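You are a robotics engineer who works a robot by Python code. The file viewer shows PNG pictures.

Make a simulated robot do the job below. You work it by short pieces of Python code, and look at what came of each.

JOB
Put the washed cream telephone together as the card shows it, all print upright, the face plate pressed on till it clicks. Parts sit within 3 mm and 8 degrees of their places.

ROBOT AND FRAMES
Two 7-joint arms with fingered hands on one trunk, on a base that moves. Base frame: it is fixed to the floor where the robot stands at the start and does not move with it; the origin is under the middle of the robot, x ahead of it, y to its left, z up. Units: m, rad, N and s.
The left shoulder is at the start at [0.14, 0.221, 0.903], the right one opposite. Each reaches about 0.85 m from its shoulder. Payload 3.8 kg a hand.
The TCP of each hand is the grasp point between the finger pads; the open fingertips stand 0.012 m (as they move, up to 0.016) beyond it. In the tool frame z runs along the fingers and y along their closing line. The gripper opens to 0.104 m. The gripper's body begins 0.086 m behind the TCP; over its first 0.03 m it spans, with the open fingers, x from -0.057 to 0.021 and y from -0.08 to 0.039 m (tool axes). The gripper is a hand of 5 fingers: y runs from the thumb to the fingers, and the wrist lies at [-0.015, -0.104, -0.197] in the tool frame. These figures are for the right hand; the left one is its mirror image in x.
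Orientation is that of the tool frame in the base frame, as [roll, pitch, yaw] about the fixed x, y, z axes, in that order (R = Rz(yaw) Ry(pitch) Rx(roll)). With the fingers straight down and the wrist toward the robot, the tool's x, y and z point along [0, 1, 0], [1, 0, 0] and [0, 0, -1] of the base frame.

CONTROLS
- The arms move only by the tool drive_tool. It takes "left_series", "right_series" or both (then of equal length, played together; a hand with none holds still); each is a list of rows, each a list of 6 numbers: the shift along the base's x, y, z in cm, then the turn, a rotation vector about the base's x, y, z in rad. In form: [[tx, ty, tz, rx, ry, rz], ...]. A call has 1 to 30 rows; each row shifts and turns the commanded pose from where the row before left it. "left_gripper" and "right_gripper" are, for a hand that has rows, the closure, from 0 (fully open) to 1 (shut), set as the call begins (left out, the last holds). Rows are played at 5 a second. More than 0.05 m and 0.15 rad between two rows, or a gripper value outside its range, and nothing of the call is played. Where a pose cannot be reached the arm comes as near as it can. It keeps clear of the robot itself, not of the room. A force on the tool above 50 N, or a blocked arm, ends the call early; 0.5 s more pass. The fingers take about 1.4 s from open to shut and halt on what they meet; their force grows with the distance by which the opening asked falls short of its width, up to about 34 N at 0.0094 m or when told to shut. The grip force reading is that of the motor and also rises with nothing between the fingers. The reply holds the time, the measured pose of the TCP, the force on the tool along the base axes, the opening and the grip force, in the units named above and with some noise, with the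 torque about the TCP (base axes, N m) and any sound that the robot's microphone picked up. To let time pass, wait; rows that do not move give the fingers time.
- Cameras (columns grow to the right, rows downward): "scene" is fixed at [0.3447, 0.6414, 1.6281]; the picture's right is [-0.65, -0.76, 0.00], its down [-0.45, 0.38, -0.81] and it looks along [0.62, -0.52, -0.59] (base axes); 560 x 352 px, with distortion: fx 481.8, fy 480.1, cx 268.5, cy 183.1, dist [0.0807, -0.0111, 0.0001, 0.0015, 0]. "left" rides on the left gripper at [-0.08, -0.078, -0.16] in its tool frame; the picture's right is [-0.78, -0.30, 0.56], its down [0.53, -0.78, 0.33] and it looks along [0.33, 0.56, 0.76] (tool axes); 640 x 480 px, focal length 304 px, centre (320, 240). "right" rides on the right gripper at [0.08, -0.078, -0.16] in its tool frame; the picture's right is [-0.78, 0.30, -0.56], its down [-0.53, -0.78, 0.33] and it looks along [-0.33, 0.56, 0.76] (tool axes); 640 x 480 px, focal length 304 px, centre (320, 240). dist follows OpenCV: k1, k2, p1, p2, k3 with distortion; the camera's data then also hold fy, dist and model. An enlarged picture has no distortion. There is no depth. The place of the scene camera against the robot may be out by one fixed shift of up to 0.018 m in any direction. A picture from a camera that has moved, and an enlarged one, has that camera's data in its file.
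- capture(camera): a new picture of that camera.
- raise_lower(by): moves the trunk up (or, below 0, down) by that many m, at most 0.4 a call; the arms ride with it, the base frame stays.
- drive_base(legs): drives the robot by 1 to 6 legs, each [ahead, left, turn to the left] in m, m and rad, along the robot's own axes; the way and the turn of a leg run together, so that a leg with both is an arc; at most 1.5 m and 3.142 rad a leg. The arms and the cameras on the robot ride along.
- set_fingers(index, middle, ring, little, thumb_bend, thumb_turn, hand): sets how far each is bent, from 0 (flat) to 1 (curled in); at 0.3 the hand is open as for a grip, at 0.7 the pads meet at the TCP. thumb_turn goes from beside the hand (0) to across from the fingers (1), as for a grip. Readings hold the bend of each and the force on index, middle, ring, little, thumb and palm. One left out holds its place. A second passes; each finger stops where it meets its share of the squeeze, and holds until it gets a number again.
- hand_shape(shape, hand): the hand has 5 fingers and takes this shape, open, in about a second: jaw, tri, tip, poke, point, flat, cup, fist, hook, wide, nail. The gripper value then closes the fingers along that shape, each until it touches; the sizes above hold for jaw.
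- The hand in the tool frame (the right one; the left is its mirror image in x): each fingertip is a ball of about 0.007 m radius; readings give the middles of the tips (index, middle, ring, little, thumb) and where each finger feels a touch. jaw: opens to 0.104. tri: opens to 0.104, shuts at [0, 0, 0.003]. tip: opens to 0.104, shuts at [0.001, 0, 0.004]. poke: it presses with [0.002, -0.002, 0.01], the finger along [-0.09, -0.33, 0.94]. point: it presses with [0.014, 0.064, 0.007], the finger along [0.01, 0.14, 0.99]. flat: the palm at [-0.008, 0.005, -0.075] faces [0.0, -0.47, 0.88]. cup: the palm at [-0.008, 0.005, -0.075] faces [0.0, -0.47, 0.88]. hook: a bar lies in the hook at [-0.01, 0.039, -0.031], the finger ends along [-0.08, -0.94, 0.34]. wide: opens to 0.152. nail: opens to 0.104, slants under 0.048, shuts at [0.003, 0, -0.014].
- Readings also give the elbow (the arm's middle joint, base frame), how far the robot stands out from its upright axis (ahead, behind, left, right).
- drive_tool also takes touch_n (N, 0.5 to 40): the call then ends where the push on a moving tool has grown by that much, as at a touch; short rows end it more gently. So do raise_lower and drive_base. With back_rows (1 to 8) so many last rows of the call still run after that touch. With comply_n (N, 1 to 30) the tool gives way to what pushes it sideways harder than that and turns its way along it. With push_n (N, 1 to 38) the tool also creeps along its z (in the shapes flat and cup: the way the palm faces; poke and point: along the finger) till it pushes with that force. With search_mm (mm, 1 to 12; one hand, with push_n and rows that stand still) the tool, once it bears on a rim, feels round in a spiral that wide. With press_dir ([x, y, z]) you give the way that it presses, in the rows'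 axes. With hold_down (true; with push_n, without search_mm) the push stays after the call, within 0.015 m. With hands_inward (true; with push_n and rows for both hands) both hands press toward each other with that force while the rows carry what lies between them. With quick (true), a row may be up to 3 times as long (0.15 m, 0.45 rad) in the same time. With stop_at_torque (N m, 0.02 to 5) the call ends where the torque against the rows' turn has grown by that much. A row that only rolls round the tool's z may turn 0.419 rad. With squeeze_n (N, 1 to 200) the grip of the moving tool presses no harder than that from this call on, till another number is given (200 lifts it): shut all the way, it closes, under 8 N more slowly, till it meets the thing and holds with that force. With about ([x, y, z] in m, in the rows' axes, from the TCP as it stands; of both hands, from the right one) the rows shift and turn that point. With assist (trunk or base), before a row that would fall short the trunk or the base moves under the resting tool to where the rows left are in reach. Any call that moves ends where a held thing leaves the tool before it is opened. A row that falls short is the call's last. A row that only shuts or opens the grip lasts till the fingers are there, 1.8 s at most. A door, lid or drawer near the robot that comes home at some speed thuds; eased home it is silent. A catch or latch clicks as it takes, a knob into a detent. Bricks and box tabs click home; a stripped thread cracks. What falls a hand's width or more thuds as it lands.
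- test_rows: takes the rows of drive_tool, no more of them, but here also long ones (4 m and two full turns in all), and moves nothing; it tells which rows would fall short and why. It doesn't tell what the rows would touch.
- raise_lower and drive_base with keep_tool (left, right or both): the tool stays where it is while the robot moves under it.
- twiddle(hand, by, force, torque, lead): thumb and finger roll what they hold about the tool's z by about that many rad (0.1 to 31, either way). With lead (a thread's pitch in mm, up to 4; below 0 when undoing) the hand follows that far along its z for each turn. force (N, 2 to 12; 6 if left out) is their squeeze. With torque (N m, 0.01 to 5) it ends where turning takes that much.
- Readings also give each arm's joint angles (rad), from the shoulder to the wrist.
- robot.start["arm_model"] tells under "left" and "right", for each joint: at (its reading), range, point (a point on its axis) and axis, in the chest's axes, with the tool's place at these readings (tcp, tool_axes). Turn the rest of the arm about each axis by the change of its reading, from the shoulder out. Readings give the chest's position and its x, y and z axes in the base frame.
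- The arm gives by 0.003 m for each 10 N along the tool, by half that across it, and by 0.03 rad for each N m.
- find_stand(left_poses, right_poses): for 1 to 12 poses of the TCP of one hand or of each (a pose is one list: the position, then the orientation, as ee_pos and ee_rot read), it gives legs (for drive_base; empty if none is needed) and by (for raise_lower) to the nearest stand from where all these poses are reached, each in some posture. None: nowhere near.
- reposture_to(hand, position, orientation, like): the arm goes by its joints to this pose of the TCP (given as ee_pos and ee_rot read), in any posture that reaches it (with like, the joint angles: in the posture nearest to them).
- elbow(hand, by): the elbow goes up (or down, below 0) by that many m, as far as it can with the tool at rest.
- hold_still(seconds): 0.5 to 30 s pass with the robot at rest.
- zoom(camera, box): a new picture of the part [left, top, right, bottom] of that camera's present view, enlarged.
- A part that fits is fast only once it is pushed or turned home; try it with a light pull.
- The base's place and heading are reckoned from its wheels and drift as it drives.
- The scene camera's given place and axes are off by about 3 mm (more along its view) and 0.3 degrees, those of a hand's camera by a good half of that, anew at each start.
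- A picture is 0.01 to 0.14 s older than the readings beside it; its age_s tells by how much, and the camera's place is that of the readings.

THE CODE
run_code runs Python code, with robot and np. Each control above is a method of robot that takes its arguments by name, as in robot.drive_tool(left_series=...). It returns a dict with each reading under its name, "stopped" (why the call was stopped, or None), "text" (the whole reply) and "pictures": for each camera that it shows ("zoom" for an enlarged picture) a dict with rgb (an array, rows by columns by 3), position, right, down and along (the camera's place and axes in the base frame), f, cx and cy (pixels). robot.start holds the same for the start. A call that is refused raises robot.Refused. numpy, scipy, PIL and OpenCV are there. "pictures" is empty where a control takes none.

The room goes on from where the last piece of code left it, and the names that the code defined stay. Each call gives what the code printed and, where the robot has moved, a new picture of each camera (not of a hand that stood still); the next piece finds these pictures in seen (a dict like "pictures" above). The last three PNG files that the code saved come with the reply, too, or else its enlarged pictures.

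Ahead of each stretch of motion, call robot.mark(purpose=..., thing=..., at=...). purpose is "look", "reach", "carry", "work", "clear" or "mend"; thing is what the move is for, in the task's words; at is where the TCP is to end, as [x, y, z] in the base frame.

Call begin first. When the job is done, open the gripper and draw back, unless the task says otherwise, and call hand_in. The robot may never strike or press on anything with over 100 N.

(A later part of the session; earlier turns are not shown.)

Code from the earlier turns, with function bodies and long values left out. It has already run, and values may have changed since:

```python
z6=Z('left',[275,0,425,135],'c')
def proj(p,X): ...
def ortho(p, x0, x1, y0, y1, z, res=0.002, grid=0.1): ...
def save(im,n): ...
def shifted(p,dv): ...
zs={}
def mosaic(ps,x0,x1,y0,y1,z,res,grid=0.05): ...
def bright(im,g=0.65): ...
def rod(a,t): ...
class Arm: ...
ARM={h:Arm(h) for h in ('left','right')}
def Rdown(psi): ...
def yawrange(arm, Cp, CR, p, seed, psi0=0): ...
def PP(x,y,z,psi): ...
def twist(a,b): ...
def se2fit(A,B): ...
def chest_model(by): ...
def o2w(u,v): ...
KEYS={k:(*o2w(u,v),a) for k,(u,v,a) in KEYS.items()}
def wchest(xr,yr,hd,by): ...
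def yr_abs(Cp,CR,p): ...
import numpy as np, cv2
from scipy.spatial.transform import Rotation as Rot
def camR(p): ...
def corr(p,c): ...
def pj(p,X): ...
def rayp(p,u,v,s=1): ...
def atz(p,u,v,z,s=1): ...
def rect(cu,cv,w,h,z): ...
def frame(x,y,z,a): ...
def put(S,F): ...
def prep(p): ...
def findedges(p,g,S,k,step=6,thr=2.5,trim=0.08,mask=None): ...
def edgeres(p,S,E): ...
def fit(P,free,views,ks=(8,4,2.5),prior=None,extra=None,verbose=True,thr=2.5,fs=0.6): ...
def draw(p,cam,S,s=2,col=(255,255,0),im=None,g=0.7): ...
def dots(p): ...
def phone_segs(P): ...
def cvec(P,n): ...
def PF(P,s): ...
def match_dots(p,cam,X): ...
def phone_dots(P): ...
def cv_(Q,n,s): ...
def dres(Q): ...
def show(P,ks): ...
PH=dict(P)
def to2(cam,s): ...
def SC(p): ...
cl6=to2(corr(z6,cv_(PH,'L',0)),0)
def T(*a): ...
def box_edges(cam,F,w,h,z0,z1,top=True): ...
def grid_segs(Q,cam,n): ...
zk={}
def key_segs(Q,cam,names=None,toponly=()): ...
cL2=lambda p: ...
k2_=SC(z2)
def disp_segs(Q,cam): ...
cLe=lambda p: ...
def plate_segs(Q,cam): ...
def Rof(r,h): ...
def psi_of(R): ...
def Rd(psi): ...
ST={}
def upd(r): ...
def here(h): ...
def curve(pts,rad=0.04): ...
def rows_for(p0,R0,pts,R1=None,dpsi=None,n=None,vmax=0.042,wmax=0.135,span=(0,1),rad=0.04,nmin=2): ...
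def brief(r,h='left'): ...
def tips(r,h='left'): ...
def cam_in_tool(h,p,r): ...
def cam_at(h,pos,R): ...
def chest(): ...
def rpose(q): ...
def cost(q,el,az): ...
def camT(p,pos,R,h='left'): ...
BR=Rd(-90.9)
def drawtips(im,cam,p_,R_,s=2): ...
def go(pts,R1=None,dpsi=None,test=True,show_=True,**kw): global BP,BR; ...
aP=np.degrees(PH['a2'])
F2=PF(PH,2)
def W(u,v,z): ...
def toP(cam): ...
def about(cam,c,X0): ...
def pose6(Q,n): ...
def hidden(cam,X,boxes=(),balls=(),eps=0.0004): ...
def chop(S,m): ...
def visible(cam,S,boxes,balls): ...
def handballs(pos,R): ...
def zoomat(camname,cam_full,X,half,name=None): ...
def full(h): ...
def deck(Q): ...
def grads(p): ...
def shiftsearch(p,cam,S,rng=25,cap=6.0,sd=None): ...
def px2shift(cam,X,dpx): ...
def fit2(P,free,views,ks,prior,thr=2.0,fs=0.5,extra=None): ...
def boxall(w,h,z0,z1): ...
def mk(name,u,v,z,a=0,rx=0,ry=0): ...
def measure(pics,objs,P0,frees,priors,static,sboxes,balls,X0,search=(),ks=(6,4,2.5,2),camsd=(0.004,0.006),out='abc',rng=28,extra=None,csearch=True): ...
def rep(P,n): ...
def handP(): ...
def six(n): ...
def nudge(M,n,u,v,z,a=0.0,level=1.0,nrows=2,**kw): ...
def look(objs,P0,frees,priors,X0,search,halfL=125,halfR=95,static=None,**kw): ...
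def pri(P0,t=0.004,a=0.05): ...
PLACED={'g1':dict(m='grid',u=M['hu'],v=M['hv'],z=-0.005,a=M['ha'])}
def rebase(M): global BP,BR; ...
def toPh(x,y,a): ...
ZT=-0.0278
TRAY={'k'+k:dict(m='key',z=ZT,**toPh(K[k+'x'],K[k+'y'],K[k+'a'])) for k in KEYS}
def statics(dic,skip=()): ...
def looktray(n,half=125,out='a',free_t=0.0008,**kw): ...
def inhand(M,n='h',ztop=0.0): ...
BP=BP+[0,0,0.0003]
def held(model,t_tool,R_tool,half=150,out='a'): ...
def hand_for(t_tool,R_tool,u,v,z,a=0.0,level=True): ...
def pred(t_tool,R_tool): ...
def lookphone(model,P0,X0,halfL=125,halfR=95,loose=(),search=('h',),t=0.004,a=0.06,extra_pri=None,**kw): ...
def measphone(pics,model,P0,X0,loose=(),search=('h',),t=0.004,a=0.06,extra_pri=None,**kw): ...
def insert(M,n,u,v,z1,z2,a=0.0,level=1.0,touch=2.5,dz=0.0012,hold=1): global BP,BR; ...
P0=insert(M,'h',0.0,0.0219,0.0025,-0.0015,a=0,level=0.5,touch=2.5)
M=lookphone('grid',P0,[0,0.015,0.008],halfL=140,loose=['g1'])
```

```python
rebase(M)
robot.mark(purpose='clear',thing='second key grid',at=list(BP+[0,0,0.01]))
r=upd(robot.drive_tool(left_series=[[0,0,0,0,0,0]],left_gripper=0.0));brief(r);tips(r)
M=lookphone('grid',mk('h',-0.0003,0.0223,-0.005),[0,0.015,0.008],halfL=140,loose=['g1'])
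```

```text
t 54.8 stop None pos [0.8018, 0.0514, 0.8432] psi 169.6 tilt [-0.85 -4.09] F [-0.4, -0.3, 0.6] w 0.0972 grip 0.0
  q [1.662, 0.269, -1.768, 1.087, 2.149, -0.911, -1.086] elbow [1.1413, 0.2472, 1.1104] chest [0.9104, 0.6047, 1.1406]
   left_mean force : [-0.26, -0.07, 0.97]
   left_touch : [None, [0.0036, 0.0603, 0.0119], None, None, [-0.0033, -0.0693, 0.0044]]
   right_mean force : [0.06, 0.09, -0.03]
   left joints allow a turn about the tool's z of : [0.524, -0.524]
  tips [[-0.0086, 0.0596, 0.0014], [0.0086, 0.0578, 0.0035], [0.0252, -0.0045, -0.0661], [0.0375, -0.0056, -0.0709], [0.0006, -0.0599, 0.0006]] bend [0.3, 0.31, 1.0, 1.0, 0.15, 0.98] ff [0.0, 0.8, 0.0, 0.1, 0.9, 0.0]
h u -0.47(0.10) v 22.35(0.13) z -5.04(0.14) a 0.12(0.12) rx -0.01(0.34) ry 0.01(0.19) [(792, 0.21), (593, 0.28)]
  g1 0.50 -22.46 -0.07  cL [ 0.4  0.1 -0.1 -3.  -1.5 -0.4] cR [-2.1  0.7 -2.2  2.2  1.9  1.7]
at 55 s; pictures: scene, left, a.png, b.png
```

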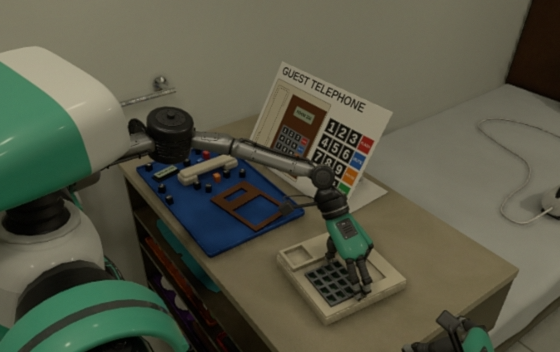

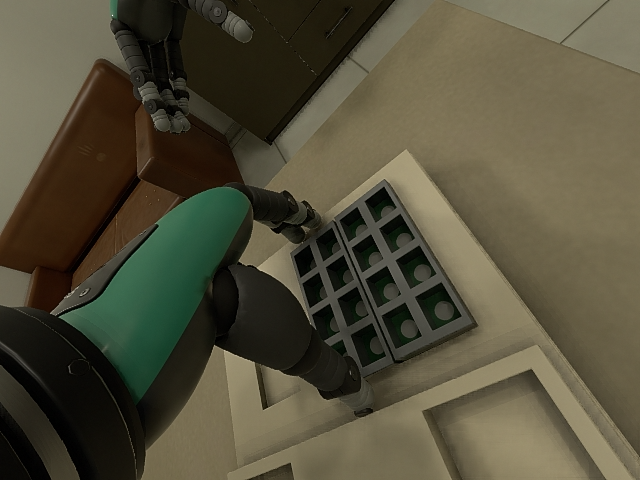

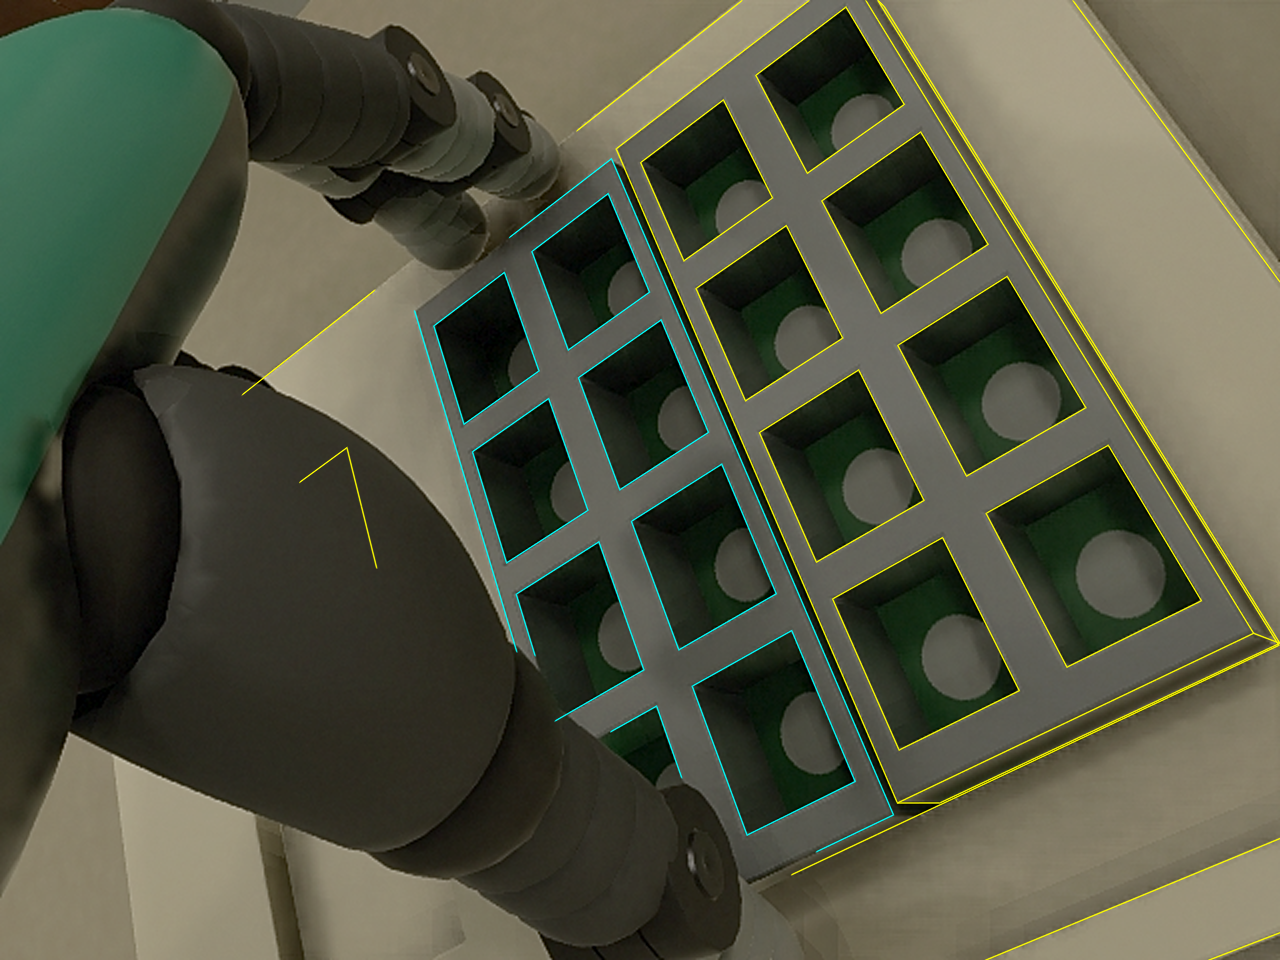

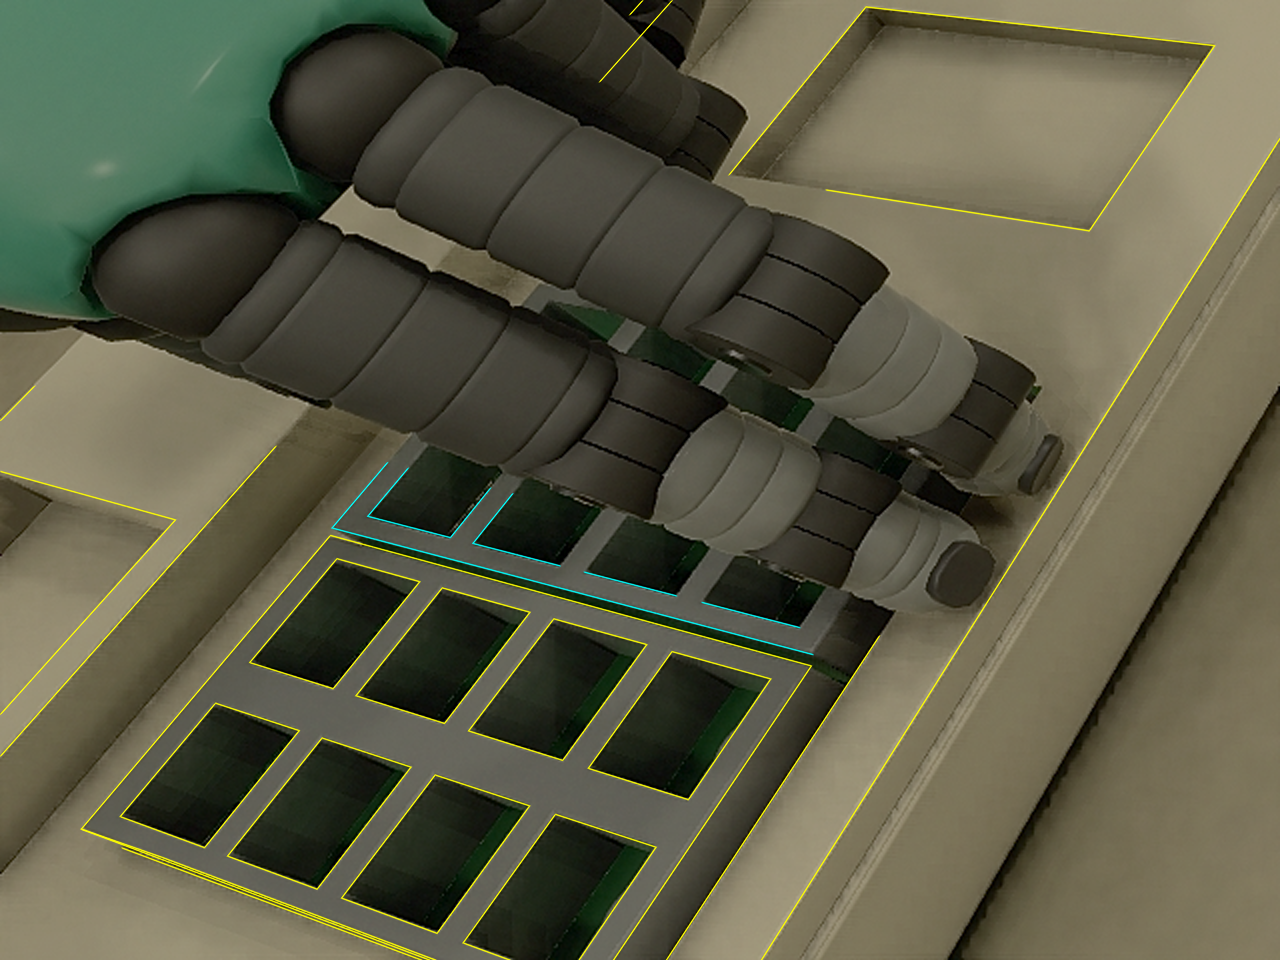

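```python
PLACED['g1'].update(u=M['g1u'],v=M['g1v'],a=M['g1a']);PLACED['g2']=dict(m='grid',u=M['hu'],v=M['hv'],z=-0.005,a=M['ha']);TRAY.pop('g2');rebase(M)
def rbox_sil(cam,F,c,half,r):
    "silhouette edges of a rounded box; always 12 segments (hidden ones collapse)"
    o=(cam['position']-F[1])@F[0]-c;h=np.array(half)-r;S=[]
    for ax in range(3):
        a,b=[i for i in range(3) if i!=ax]
        for sa in (-1,1):
            for sb in (-1,1):
                p0=np.zeros(3);p0[a]=sa*h[a];p0[b]=sb*h[b];p1=p0.copy();p0[ax]=-h[ax];p1[ax]=h[ax]
                if (sa*o[a]>h[a])==(sb*o[b]>h[b]):S.append([p0+c,p0+c+1e-6]);continue
                e=np.zeros(3);e[ax]=1;n=np.cross(e,o-p0);n/=np.linalg.norm(n)
                if n[a]*sa+n[b]*sb<0:n=-n
                S.append([p0+r*n+c,p1+r*n+c])
    return put(np.array(S),F)
def hs_segs(Q,cam,F=None):
    F=frame(Q['x'],Q['y'],Q['z'],Q['a']) if F is None else F
    return np.concatenate([rbox_sil(cam,F,np.array([0,s*Q['s'],Q['eh']/2]),[Q['ew']/2,Q['el']/2,Q['eh']/2],Q['r1']) for s in (-1,1)]+[rbox_sil(cam,F,np.array([0,0,Q['top']-Q['ht']/2]),[Q['hw']/2,Q['hl']/2,Q['ht']/2],Q['r2'])])
for uv in ((608,578),(512,470),(752,500)):print(atz(k2_,*uv,0.808,2))
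HS=dict(x=1.362,y=0.036,z=0.8062,a=np.radians(-93.5),s=0.0678,ew=0.048,el=0.048,eh=0.024,r1=0.007,hw=0.034,hl=0.176,ht=0.018,top=0.04,r2=0.007)
hv=[(p,(lambda Q,c=c:(c,hs_segs(Q,c)))) for p,c in [(zs['k1'],SC(zs['k1'])),(zs['k2'],SC(zs['k2'])),(zs['k3'],SC(zs['k3'])),(zk['b'],cLe(zk['b'])),(zk['a'],cLe(zk['a'])),(z6,cl6)]]
save(draw(zs['k2'],*hv[1][1](HS)),'a');save(draw(zk['b'],*hv[3][1](HS)),'b');save(draw(z6,*hv[5][1](HS)),'c')
```

```text
[1.348  0.1164 0.808 ]
[1.401  0.1109 0.808 ]
[1.3533 0.0729 0.808 ]
at 55 s; pictures: a.png, b.png, c.png
```

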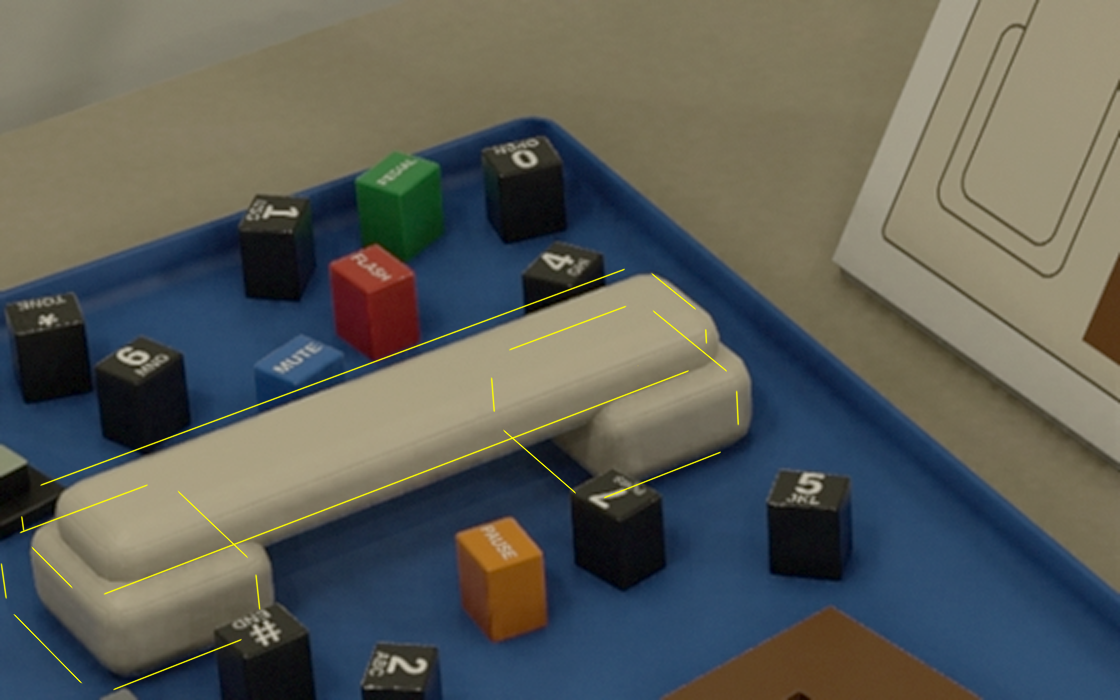

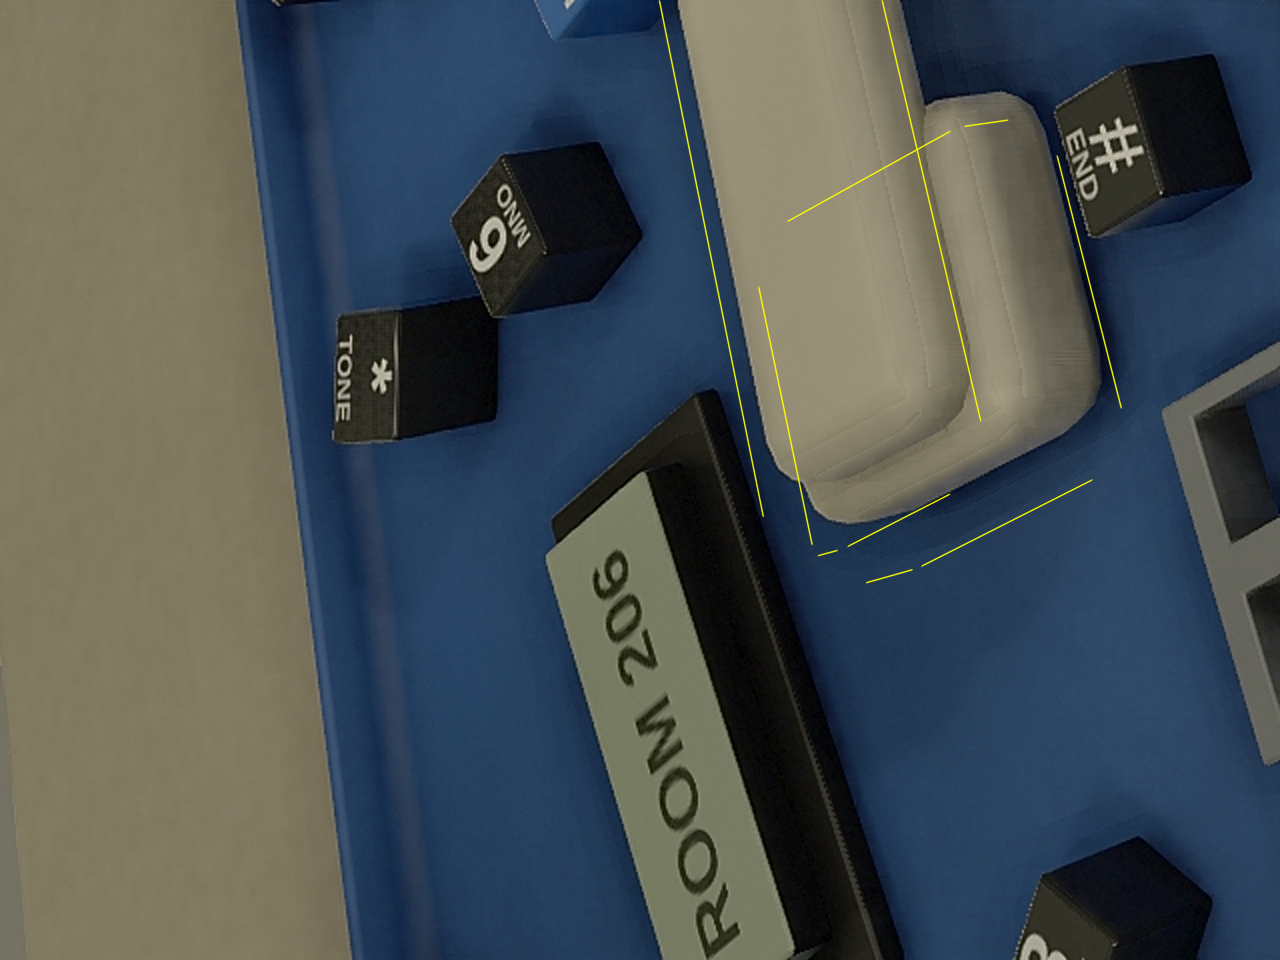

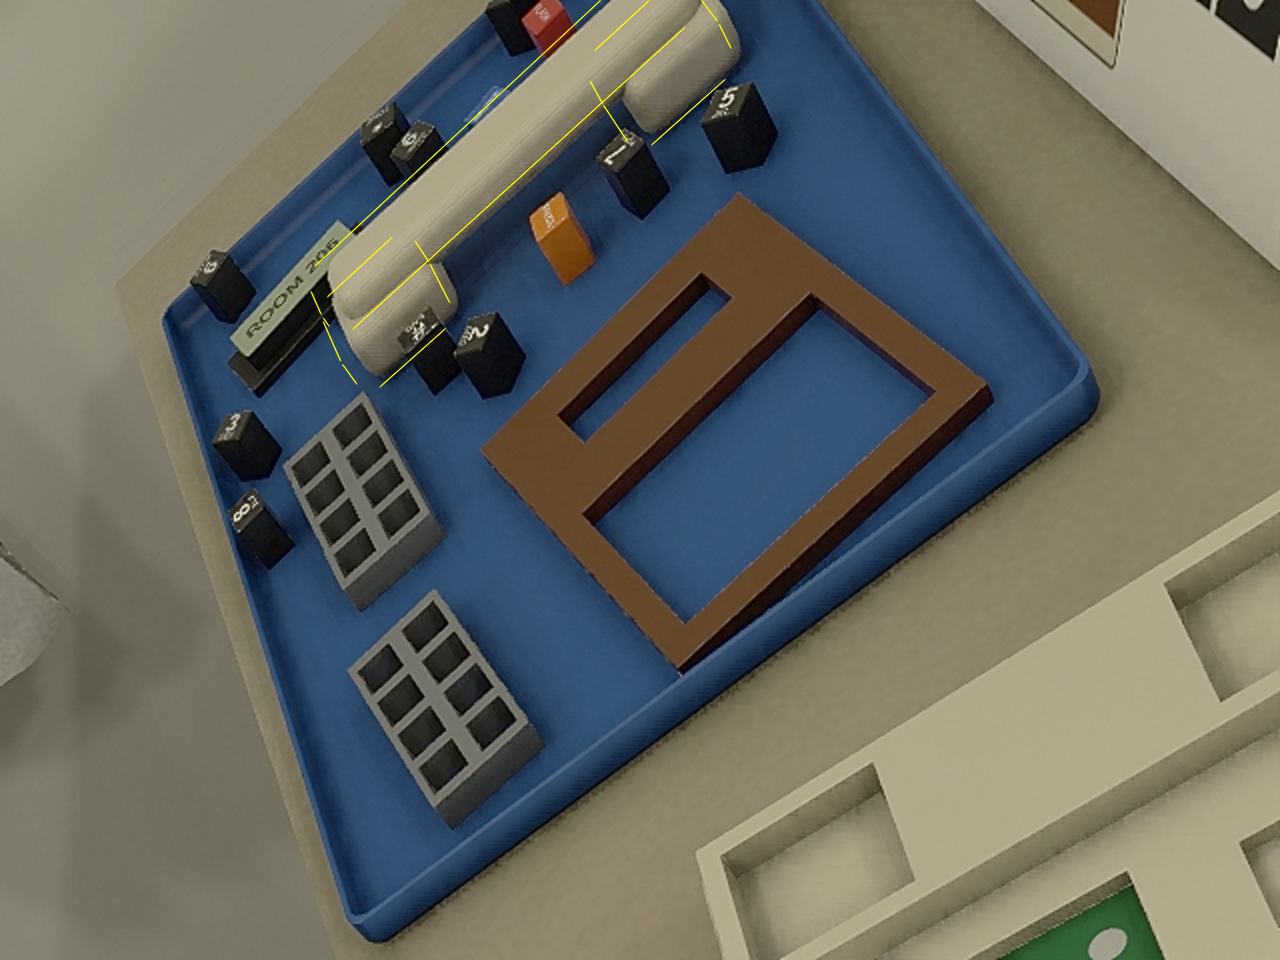

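```python
HS.update(x=1.363,y=0.0285,ew=0.044,el=0.044,top=0.038,hw=0.032,hl=0.170,ht=0.016)
def hs_boxes(Q,F):
    return [(F,[-Q['ew']/2,s*Q['s']-Q['el']/2,0],[Q['ew']/2,s*Q['s']+Q['el']/2,Q['eh']]) for s in (-1,1)]+[(F,[-Q['hw']/2,-Q['hl']/2,Q['top']-Q['ht']],[Q['hw']/2,Q['hl']/2,Q['top']])]
def split(S,m=4):
    t=np.linspace(0,1,m+1)[None,:,None];Pn=S[:,:1]+(S[:,1:]-S[:,:1])*t;return np.stack([Pn[:,:-1],Pn[:,1:]],2).reshape(-1,2,3)
def hvis(Q,cam,S):
    F=frame(Q['x'],Q['y'],Q['z'],Q['a']);return ~hidden(cam,S.mean(1),hs_boxes(Q,F),eps=0.003)
hv=[(p,(lambda Q,c=c:c),(lambda Q,c=c:split(hs_segs(Q,c))),hvis) for p,c in [(zs['k1'],SC(zs['k1'])),(zs['k2'],SC(zs['k2'])),(zs['k3'],SC(zs['k3'])),(zk['b'],cLe(zk['b'])),(zk['a'],cLe(zk['a'])),(zk['c'],cLe(zk['c'])),(z6,cl6)]]
fh=[k for k in HS if k not in ('z',) and k[0]!='_']
HS=fit2(HS,fh,hv,(10,7,4,3,2),{k:(HS[k],0.003 if k!='a' else 0.05) for k in fh},thr=4);show(HS,fh);print(HS['_info'])
for j,n in ((1,'a'),(3,'b')):
    p,cf,sf,vf=hv[j];S=sf(HS);save(draw(p,cf(HS),S[vf(HS,cf(HS),S)]),n)
```

```text
{'x': (1360.89, 0.2), 'y': (30.48, 0.13), 'a': (-1633.86, 1.51), 's': (67.7, 0.12), 'ew': (46.32, 0.58), 'el': (45.84, 0.16), 'eh': (27.06, 0.84), 'r1': (8.73, 0.49), 'hw': (32.02, 0.99), 'hl': (170.95, 0.51), 'ht': (20.49, 1.04), 'top': (38.2, 0.55), 'r2': (7.02, 1.53)}
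[(98, 0.18), (149, 0.37), (94, 0.2), (88, 0.11), (88, 0.1), (88, 0.1), (80, 0.33)]
at 55 s; pictures: a.png, b.png
```

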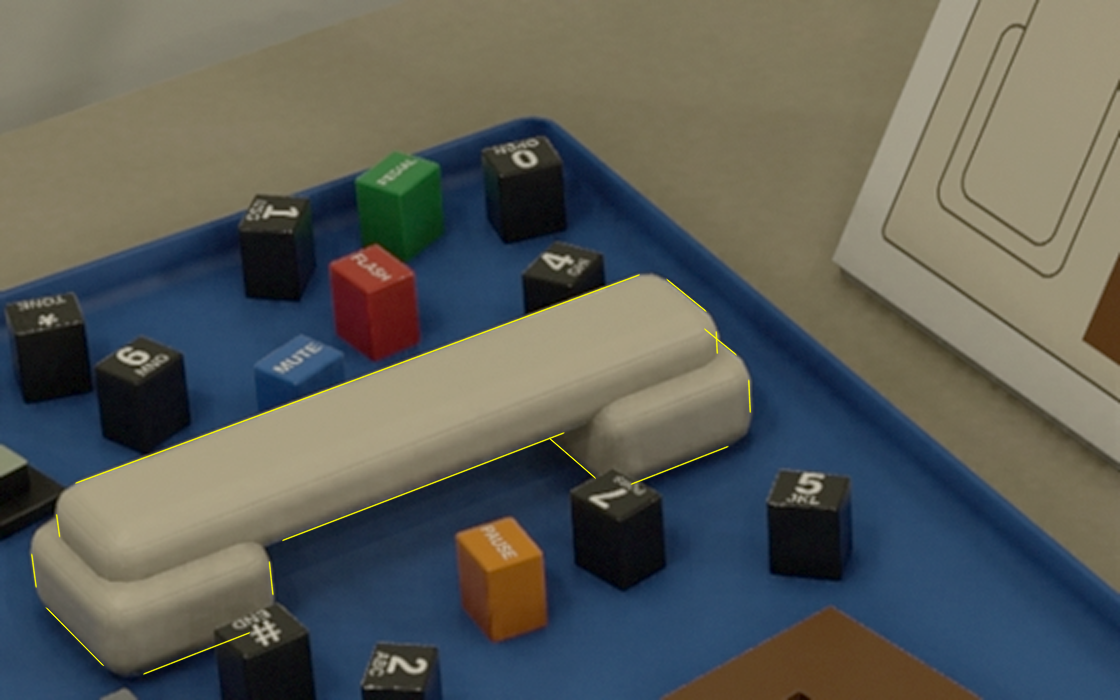

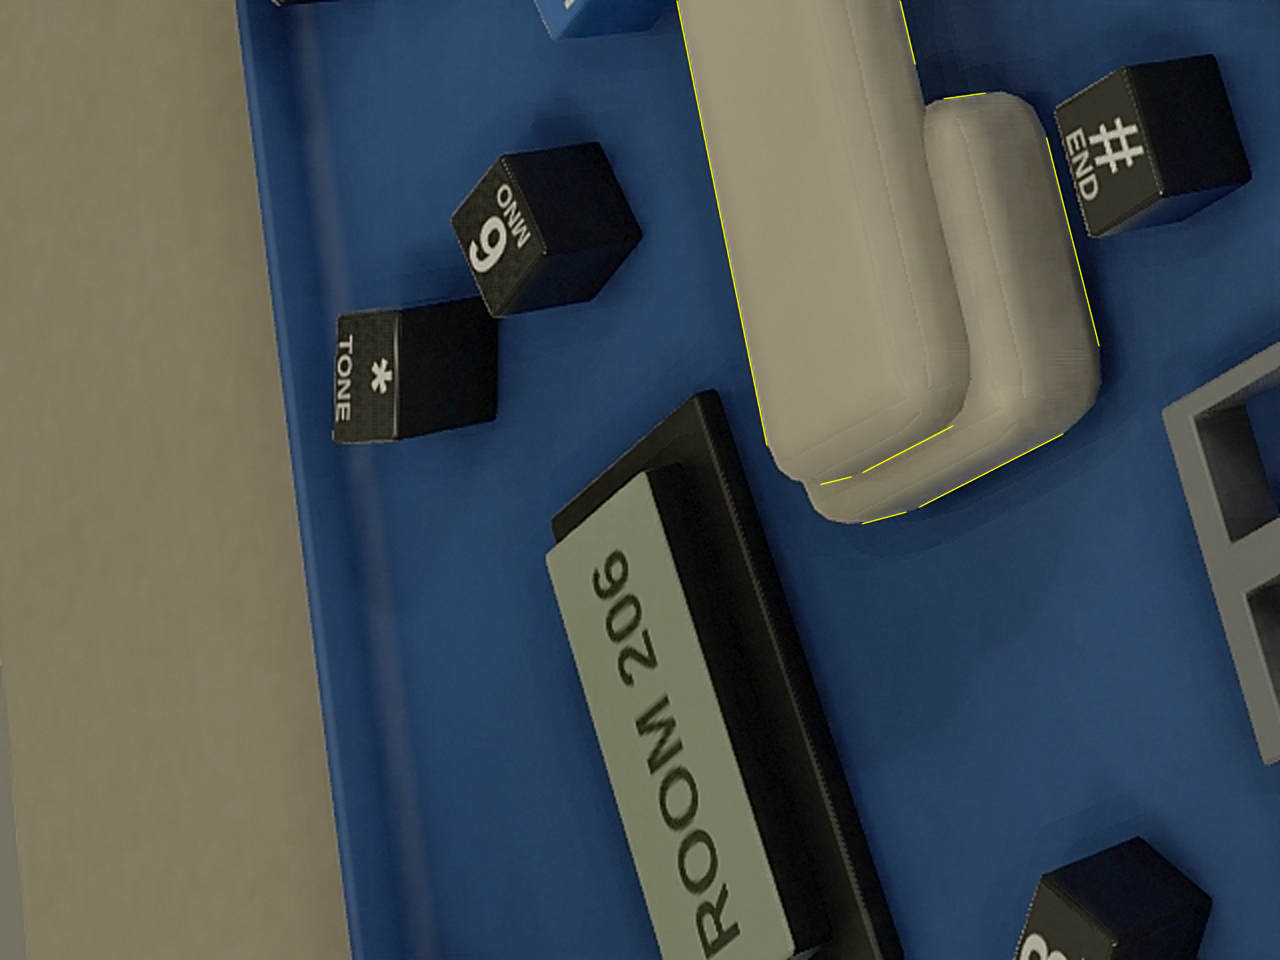

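```python
hp_=toPh(HS['x'],HS['y'],HS['a']);HSP=dict(z=ZT,**hp_)
HSF=(Rot.from_euler('z',HSP['a']).as_matrix(),np.array([HSP['u'],HSP['v'],ZT]));HSB=hs_boxes(HS,HSF)
LAY=[['1','2','3','FLASH'],['4','5','6','MUTE'],['7','8','9','PAUSE'],['*','0','#','REDIAL']]
CELL={k:(j,i) for j,row in enumerate(LAY) for i,k in enumerate(row)}
def cellpos(k):
    j,i=CELL[k];g=PLACED['g2' if j<2 else 'g1'];du=(i-1.5)*0.024;dv=0.011 if j%2==0 else -0.011;a=g['a']
    return g['u']+du*np.cos(a)-dv*np.sin(a),g['v']+du*np.sin(a)+dv*np.cos(a),a
OPT={0:0,1:-90,2:90,3:-180}
def boxdist(X,F,lo,hi):
    q=(X-F[1])@F[0];return np.linalg.norm(np.maximum(0,np.maximum(np.array(lo)-q,q-np.array(hi))),axis=-1)
def clearance(k,opt,gap=0.005):
    o=TRAY['k'+k];w=0.015 if opt in (0,3) else 0.018;a=o['a']+np.radians(OPT[opt]);e=np.array([-np.sin(a),np.cos(a),0]);c=np.array([o['u'],o['v'],ZT+0.019]);y=w/2+gap+0.006;zz=np.array([0,0,1.])
    B=[(c+e*y,0.008),(c+e*(y+0.005)+zz*0.014,0.009),(c+e*(y+0.012)+zz*0.03,0.009),(c-e*y,0.0085),(c-e*(y+0.01)+zz*0.018,0.011),(c-e*(y+0.016)+zz*0.035,0.014)]
    best=(9,'')
    for n,bx in [(n,statics({n:o2})[1]) for n,o2 in TRAY.items() if n!='k'+k]+[('hs',HSB)]:
        for F,lo,hi in bx:
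            for X,rad in B: best=min(best,(float(boxdist(X,F,lo,hi)-rad),n))
    return round(best[0]*1000,1),best[1]
def wrap(a,c): return (a-c+180)%360-180+c
def pickpose(k,opt):
    o=TRAY['k'+k];return W(o['u'],o['v'],ZT+0.022),aP+np.degrees(o['a'])+OPT[opt]
def seqrows(p0,ps0,seq):
    rows=[]
    for p,ps in seq:
        m=max(1,int(np.ceil(abs(ps-ps0)/100)))
        rows+=[list(np.r_[(np.array(p)-p0)*100/m,0,0,np.radians(ps-ps0)/m])]*m;p0=np.array(p);ps0=ps
    return rows
def testkey(k,opt,psnow,wrapc=-80,pre=None):
    pk,ps=pickpose(k,opt);ps=wrap(ps,wrapc);u,v,a=cellpos(k);pl=W(u,v,0.029);pp=aP+OPT[opt]
    up=np.array([0,0,1.]);seq=[([BP[0],BP[1],0.9],psnow),([pk[0],pk[1],0.89],ps),(pk,ps),([pk[0],pk[1],0.9],ps),([pl[0],pl[1],0.9],pp),(pl,pp)]
    rows=seqrows(BP,psnow,seq);rows[0][3:]=list(Rot.from_matrix(Rd(psnow)@BR.T).as_rotvec())
    t=robot.test_rows(left_series=rows)['text'].split('\n')[0]
    return round(ps),('ok' if t.startswith('every') else t[27:110])
for k in KEYS:
    for opt in OPT: print(k,opt,clearance(k,opt),testkey(k,opt,-190.4))
```

```text
9 0 (18.2, 'disp') (-158, 'ok')
9 1 (29.1, 'disp') (-248, ' row 2, 3, 4 (row 2: joint 6, 7 at its end (1 is at the shoulder); short by 0.036 m')
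9 2 (28.6, 'disp') (-68, 'ok')
9 3 (17.6, 'disp') (22, ' row 10, 11 (row 10: joint 6 at its end (1 is at the shoulder); short by 0.042 m an')
* 0 (3.9, 'k6') (-200, ' row 2, 3, 4, 5 (row 2: the arm is stretched; short by 0.094 m and 0.035 rad; anoth')
* 1 (9.8, 'k6') (70, ' row 4, 5, 6 (row 4: the arm is stretched; short by 0.018 m and 0.122 rad; another ')
* 2 (10.3, 'k6') (-110, 'ok')
* 3 (3.4, 'k6') (-20, ' row 9 (row 9: joint 3, 5 at its end (1 is at the shoulder); short by 0.025 m and 0')
1 0 (8.2, 'kFLASH') (-138, ' row 2, 3, 4 (row 2: the arm is stretched; short by 0.05 m and 0.07 rad; another po')
1 1 (8.5, 'kREDIAL') (-228, ' row 2, 3, 4, 5 (row 2: the arm is stretched; short by 0.244 m and 0.227 rad; anoth')
1 2 (9.0, 'kREDIAL') (-48, 'ok')
1 3 (7.7, 'kFLASH') (42, ' row 4, 5, 6, 7, 10, 11 (row 4: the arm is stretched; short by 0.034 m and 0.209 ra')
REDIAL 0 (4.4, 'k0') (21, ' row 4, 5, 6 (row 4: the arm is stretched; short by 0.029 m and 0.157 rad; another ')
REDIAL 1 (3.8, 'k1') (-69, 'ok')
REDIAL 2 (4.1, 'k0') (-249, ' row 2, 3, 4, 5 (row 2: the arm is stretched; short by 0.324 m and 0.489 rad; anoth')
REDIAL 3 (4.9, 'k0') (-159, ' row 2, 3, 4, 5, 6, 7 (row 2: the arm is stretched; short by 0.158 m and 0.14 rad; ')
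0 0 (14.6, 'k4') (-196, ' row 2, 3, 4, 5 (row 2: the arm is stretched; short by 0.268 m and 0.035 rad; anoth')
0 1 (-3.6, 'kREDIAL') (74, ' row 4, 5, 6, 7 (row 4: the arm is stretched; short by 0.13 m and 0.89 rad; another')
0 2 (-4.1, 'kREDIAL') (-106, ' row 2, 3, 4 (row 2: the arm is stretched; short by 0.025 m and 0.052 rad; another ')
0 3 (11.2, 'k4') (-16, ' row 8, 9 (row 8: joint 6 at its end (1 is at the shoulder); short by 0.017 m and 0')
6 0 (-1.1, 'k*') (16, 'ok')
6 1 (11.5, 'disp') (-74, 'ok')
6 2 (12.0, 'disp') (-254, ' row 2, 3, 4, 5, 8 (row 2: joint 6 at its end (1 is at the shoulder); short by 0.12')
6 3 (-1.6, 'k*') (-164, ' row 3, 4, 6, 7 (row 3: the arm is stretched; short by 0.051 m and 0.0 rad; no clea')
MUTE 0 (-3.4, 'hs') (15, 'ok')
MUTE 1 (6.5, 'kFLASH') (-75, 'ok')
MUTE 2 (6.0, 'kFLASH') (-255, ' row 2, 3, 4, 5, 7, 8 (row 2: joint 6 at its end (1 is at the shoulder); short by 0')
MUTE 3 (3.2, 'hs') (-165, ' row 2, 3, 4, 6, 7 (row 2: the arm is stretched; short by 0.018 m and 0.017 rad; no')
FLASH 0 (10.2, 'kMUTE') (-90, 'ok')
FLASH 1 (1.1, 'k1') (-180, ' row 2, 3, 4, 5 (row 2: the arm is stretched; short by 0.133 m and 0.052 rad; anoth')
FLASH 2 (1.6, 'k1') (0, ' row 6, 7 (row 6: joint 2 at its end (1 is at the shoulder); short by 0.045 m and 0')
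FLASH 3 (10.8, 'kMUTE') (90, ' row 4, 5, 6, 7, 10, 11 (row 4: the arm is stretched; short by 0.096 m and 0.733 ra')
4 0 (-0.7, 'hs') (27, ' row 4, 5, 6 (row 4: the arm is stretched; short by 0.025 m and 0.14 rad; another p')
4 1 (4.4, 'hs') (-63, 'ok')
4 2 (6.5, 'hs') (-243, ' row 2, 3, 4, 5 (row 2: joint 4 at its end (1 is at the shoulder); short by 0.285 m')
4 3 (-0.1, 'hs') (-153, ' row 2, 3, 4, 5, 6, 7 (row 2: the arm is stretched; short by 0.089 m and 0.105 rad;')
3 0 (23.0, 'k8') (-49, 'ok')
3 1 (28.3, 'k8') (-139, 'ok')
3 2 (26.8, 'k8') (41, ' row 7, 8 (row 7: joint 2 at its end (1 is at the shoulder); short by 0.022 m and 0')
3 3 (26.2, 'k8') (-229, ' row 5, 6 (row 5: joint 6 at its end (1 is at the shoulder); short by 0.117 m and 0')
8 0 (37.7, 'k3') (92, ' row 4, 5, 6, 7 (row 4: joint 3, 7 at its end (1 is at the shoulder); short by 0.1 ')
8 1 (17.4, 'k3') (2, 'ok')
8 2 (14.0, 'k3') (-178, 'ok')
8 3 (38.2, 'k3') (-88, ' row 7, 8 (row 7: joint 6 at its end (1 is at the shoulder); short by 0.034 m and 0')
# 0 (-9.7, 'hs') (-181, 'ok')
# 1 (13.0, 'k2') (89, ' row 4, 5, 6, 7 (row 4: joint 3, 7 at its end (1 is at the shoulder); short by 0.03')
# 2 (13.5, 'k2') (-91, 'ok')
# 3 (-3.8, 'hs') (-1, ' row 8, 9 (row 8: joint 6 at its end (1 is at the shoulder); short by 0.019 m and 0')
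2 0 (3.9, 'k#') (-136, 'ok')
2 1 (11.4, 'kPAUSE') (-226, 'ok')
2 2 (13.9, 'kPAUSE') (-46, ' row 7 (row 7: joint 2 at its end (1 is at the shoulder); short by 0.025 m and 0.0 ')
2 3 (4.4, 'k#') (44, ' row 10, 11 (row 10: the arm is stretched; short by 0.066 m and 0.785 rad; no clear')
PAUSE 0 (0.2, 'k7') (-98, 'ok')
PAUSE 1 (-8.8, 'hs') (-188, 'ok')
PAUSE 2 (-1.9, 'hs') (-8, ' row 7 (row 7: joint 2, 6 at its end (1 is at the shoulder); short by 0.025 m and 0')
PAUSE 3 (-0.3, 'k7') (82, ' row 4, 5, 6, 10, 11 (row 4: joint 3, 6 at its end (1 is at the shoulder); short by')
7 0 (0.1, 'kPAUSE') (95, ' row 4, 5, 6, 7 (row 4: joint 6 at its end (1 is at the shoulder); short by 0.06 m ')
7 1 (-3.2, 'hs') (5, 'ok')
7 2 (-10.1, 'hs') (-175, 'ok')
7 3 (-0.4, 'kPAUSE') (-85, ' row 7, 8 (row 7: joint 6 at its end (1 is at the shoulder); short by 0.038 m and 0')
5 0 (9.8, 'plate') (-50, 'ok')
5 1 (7.2, 'k7') (-140, 'ok')
5 2 (8.1, 'k7') (40, ' row 4, 5, 6 (row 4: the arm is stretched; short by 0.013 m and 0.105 rad; another ')
5 3 (10.3, 'plate') (-230, ' row 2, 3, 4, 5, 6 (row 2: the arm is stretched; short by 0.168 m and 0.244 rad; no')
at 55 s; pictures: scene
```

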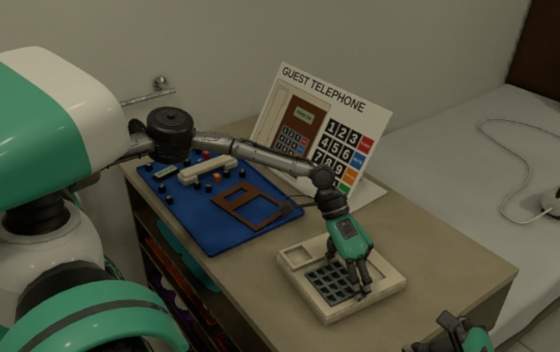

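```python
hc=np.array([HS['x'],HS['y'],0.8062+0.030+0.0035]);psH=np.degrees(HS['a'])-90;print(hc,psH)
cr=W(PH['cu'],PH['cv'],0.0335)
seq=[([BP[0],BP[1],0.9],-190.4),([hc[0],hc[1],0.89],psH),(hc,psH),([hc[0],hc[1],0.9],psH),([cr[0],cr[1],0.9],aP-90),(cr,aP-90)]
rows=seqrows(BP,-190.4,seq);rows[0][3:]=list(Rot.from_matrix(Rd(-190.4)@BR.T).as_rotvec())
print(robot.test_rows(left_series=rows)['text'].split('\n')[0])
```

```text
[1.3609 0.0305 0.8397] -183.61337272170442
left hand would fall short: row 2, 3, 4 (row 2: the arm is stretched; short by 0.007 m and 0.0 rad; another posture of the arm reaches the last pose; with assist the robot looks for a place from which the rows are in reach)
at 55 s; pictures: scene
```

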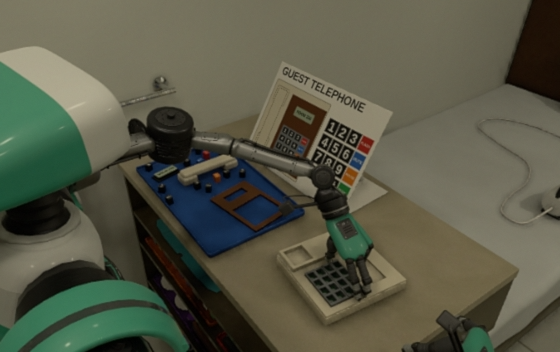

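```python
def chest_at(by):
    x,y,h=ST['robot x, y, heading'];return wchest(x,y,h,by)
for by in (0.19,0.14,0.09):
    C_,CRr=chest_at(by);pr_,Rr_=here('right')
    q,e=ARM['right'].ik(CRr.T@(pr_-C_),CRr.T@Rr_,np.array(ST['right_joint angles']),200,m=0.0);print(by,q.round(2),round(e,4))
C_,CRr=chest_at(0.09)
for k,opt in (('0',2),('8',1),('8',2),('3',0),('7',1),('1',2),('*',2),('#',2),('9',0),('REDIAL',1),('4',1),('2',0)):
    pk,ps=pickpose(k,opt);u,v,a=cellpos(k)
    print(k,opt,round(wrap(ps,-80)),yr_abs(C_,CRr,pk),aP+OPT[opt],yr_abs(C_,CRr,W(u,v,0.029)))
```

```text
0.19 [ 1.22  1.34 -1.32  1.66 -0.92  0.44 -2.99] 0.0
0.14 [ 1.38  1.46 -1.29  1.8  -1.02  0.51 -2.81] 0.0
0.09 [ 1.51  1.56 -1.19  1.91 -1.07  0.61 -2.66] 0.0001
0 2 -106 [-109, 11] -10.599877030158098 [-297, 23]
8 1 2 None -190.5998770301581 [-276, 24]
8 2 -178 None -10.599877030158098 [-276, 24]
3 0 -49 [-212, 88] -100.5998770301581 [-236, -16]
7 1 5 [-199, 71] -190.5998770301581 [-284, 26]
1 2 -48 [-135, 35] -10.599877030158098 [-242, 8]
* 2 -110 [-161, 79] -10.599877030158098 [-315, 25]
# 2 -91 [-273, 57] -10.599877030158098 [-280, 10]
9 0 -158 [-203, 117] -100.5998770301581 [-268, 11]
REDIAL 1 -69 [-117, 23] -190.5998770301581 [-272, -2]
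4 1 -63 [-142, 28] -190.5998770301581 [-263, 17]
2 0 -136 [-268, 52] -100.5998770301581 [-244, -4]
at 55 s; pictures: none, as the robot has not moved
```

```python
PLAN=[('8',1),('8',2),('7',1),('0',2),('*',2),('#',2),('9',0),('9',2),('REDIAL',1),('PAUSE',0),('PAUSE',1),('1',2),('2',0),('2',1),('3',0),('3',1),('FLASH',0),('4',1),('5',0),('5',1),('6',1),('MUTE',1)]
def marg(C_,CRr,p,ps,seeds):
    best=None;Al=ARM['left']
    for sd in seeds:
        q,e=Al.ik(CRr.T@(p-C_),CRr.T@Rd(ps),np.array(sd),120,m=0.0,center=0.2)
        if e<1e-3:
            m=np.minimum(q-Al.rg[:,0],Al.rg[:,1]-q);x,R,P_,_=Al.fk(q);v=(round(float(m.min()),2),int(m.argmin())+1,round(float((C_+CRr@P_[3])[2]),2))
            if best is None or v>best:best=v
    return best
sds=[[1.9,1.8,-2.0,2.1,1.0,-0.8,0.6],[1.75,0.3,-1.85,1.7,0.9,-1.2,1.5],[1.7,0.25,-1.76,1.0,2.2,-1.0,-1.1],[1.7,1.0,-1.8,1.2,0.2,-1.4,2.4]]
for k,opt in PLAN:
    pk,ps=pickpose(k,opt);u,v,a=cellpos(k);o=[]
    for by in (0.1,0.06):
        C_,CRr=chest_at(by);o+=[marg(C_,CRr,pk,ps,sds),marg(C_,CRr,W(u,v,0.029),aP+OPT[opt],sds),'|']
    print(k,opt,*o)
```

```text
8 1 (0.01, 6, 1.03) (0.88, 6, 1.04) | (0.02, 6, 1.03) (0.82, 5, 1.01) |
8 2 (0.64, 6, 1.08) (0.12, 6, 1.13) | (0.55, 2, 1.08) (0.06, 6, 1.11) |
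7 1 (0.15, 6, 1.05) (0.86, 5, 1.04) | (0.04, 6, 1.01) (0.81, 5, 1.01) |
0 2 (0.62, 4, 1.03) (0.1, 6, 1.13) | (0.76, 4, 1.0) (0.05, 6, 1.11) |
* 2 (0.88, 2, 1.03) (0.12, 6, 1.13) | (0.83, 6, 0.98) (0.06, 6, 1.12) |
# 2 (0.44, 4, 1.04) (0.09, 6, 1.12) | (0.39, 4, 0.99) (0.04, 6, 1.11) |
9 0 (0.46, 6, 1.05) (0.65, 1, 1.14) | (0.46, 6, 1.06) (0.51, 1, 1.11) |
9 2 (0.49, 2, 1.06) (0.1, 6, 1.12) | (0.45, 2, 0.96) (0.04, 6, 1.1) |
REDIAL 1 (0.93, 3, 1.03) (0.81, 2, 1.05) | (0.93, 6, 0.99) (0.83, 2, 1.02) |
PAUSE 0 (0.68, 4, 1.03) (0.61, 2, 1.15) | (0.63, 4, 0.99) (0.53, 1, 1.11) |
PAUSE 1 (0.34, 6, 1.04) (0.77, 2, 1.04) | (0.26, 6, 1.0) (0.79, 2, 1.02) |
1 2 (0.89, 6, 1.03) (0.15, 6, 1.12) | (0.77, 6, 0.99) (0.1, 6, 1.1) |
2 0 (0.73, 4, 1.05) (0.66, 6, 1.07) | (0.68, 4, 1.01) (0.57, 6, 1.04) |
2 1 (0.1, 6, 1.04) (0.78, 2, 1.04) | (0.0, 6, 1.0) (0.77, 6, 1.01) |
3 0 (0.17, 4, 1.04) (0.65, 6, 1.07) | (0.14, 4, 0.99) (0.56, 6, 1.04) |
3 1 (0.56, 2, 1.02) (0.72, 2, 1.04) | (0.52, 2, 0.97) (0.75, 2, 1.01) |
FLASH 0 (0.94, 3, 1.03) (0.62, 2, 1.07) | (0.96, 6, 0.99) (0.55, 6, 1.04) |
4 1 (0.93, 3, 1.03) (0.84, 6, 1.04) | (0.85, 6, 0.99) (0.79, 6, 1.01) |
5 0 (0.66, 6, 1.04) (0.65, 3, 1.14) | (0.6, 6, 1.01) (0.55, 1, 1.1) |
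5 1 (0.79, 5, 1.03) (0.84, 6, 1.03) | (0.81, 6, 1.0) (0.81, 6, 1.01) |
6 1 (0.8, 4, 1.03) (0.78, 2, 1.04) | (0.75, 4, 0.99) (0.81, 2, 1.01) |
MUTE 1 (0.84, 4, 1.03) (0.71, 2, 1.04) | (0.79, 4, 0.98) (0.74, 2, 1.01) |
at 55 s; pictures: none, as the robot has not moved
```

```python
r=go([BP+F2[0]@[0.001,0,0]+[0,0,0.02],BP+F2[0]@[0.001,0,0]+[0,0,0.055]],Rd(-190.4),test=False,span=(0.3,1))
robot.mark(purpose='reach',thing='handset',at=list(hc))
r=upd(robot.raise_lower(by=-0.09,keep_tool='both'));brief(r);brief(r,'right');print(r['trunk travel left (down, up)'],r['robot x, y, heading'],r['chest axes'],BP)
seq=[([hc[0],hc[1],0.89],psH),(hc,psH),([hc[0],hc[1],0.9],psH),([cr[0],cr[1],0.9],aP-90),(cr,aP-90)]
print(robot.test_rows(left_series=seqrows(BP,-190.4,seq))['text'].split('\n')[0])
for k,opt in PLAN:print(k,opt,testkey(k,opt,-190.4))
```

```text
rows 2 t 56.0 stop None pos [0.802, 0.0525, 0.8987] psi 169.5 tilt [-0.    0.18] F [-0.5, -1.3, -0.1] w 0.1003 grip 0.1
  q [1.724, 0.251, -1.7, 1.033, 2.187, -1.075, -1.037] elbow [1.1398, 0.2478, 1.1341] chest [0.9104, 0.6046, 1.1406]
   left joints allow a turn about the tool's z of : [0.524, -2.967]
t 58.1 stop None pos [0.8022, 0.052, 0.899] psi 169.5 tilt [-0.01  0.12] F [1.2, -0.5, 0.0] w 0.1021 grip 0.1
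  q [2.047, 0.356, -1.66, 1.26, 2.211, -1.141, -0.841] elbow [1.164, 0.2201, 1.0844] chest [0.9058, 0.5661, 1.0424]
t 58.1 stop None pos [0.5719, 0.0757, 0.901] psi -102.0 tilt [42.45 -9.91] F [-1.0, 0.2, 0.0] w 0.1039 grip 0.0
  q [1.52, 1.517, -1.264, 1.871, -1.073, 0.592, -2.683] elbow [0.387, 0.5398, 1.0248] chest [0.9058, 0.5661, 1.0424]
[-0.124, 0.332] [0.9113, 0.6178, -1.678] [[-0.1055, -0.9529, -0.2845], [0.9939, -0.1101, 0.0001], [-0.0314, -0.2827, 0.9587]] [0.8021 0.0514 0.9011]
every row is in reach
8 1 (2, ' row 3, 4, 5, 6 (row 3: joint 6 at its end (1 is at the shoulder); short by 0.062 m')
8 2 (-178, 'ok')
7 1 (5, 'ok')
0 2 (-106, 'ok')
* 2 (-110, 'ok')
# 2 (-91, 'ok')
9 0 (-158, 'ok')
9 2 (-68, 'ok')
REDIAL 1 (-69, 'ok')
PAUSE 0 (-98, 'ok')
PAUSE 1 (-188, 'ok')
1 2 (-48, 'ok')
2 0 (-136, 'ok')
2 1 (-226, 'ok')
3 0 (-49, 'ok')
3 1 (-139, 'ok')
FLASH 0 (-90, 'ok')
4 1 (-63, 'ok')
5 0 (-50, 'ok')
5 1 (-140, 'ok')
6 1 (-74, 'ok')
MUTE 1 (-75, 'ok')
at 58 s; pictures: scene, left
```

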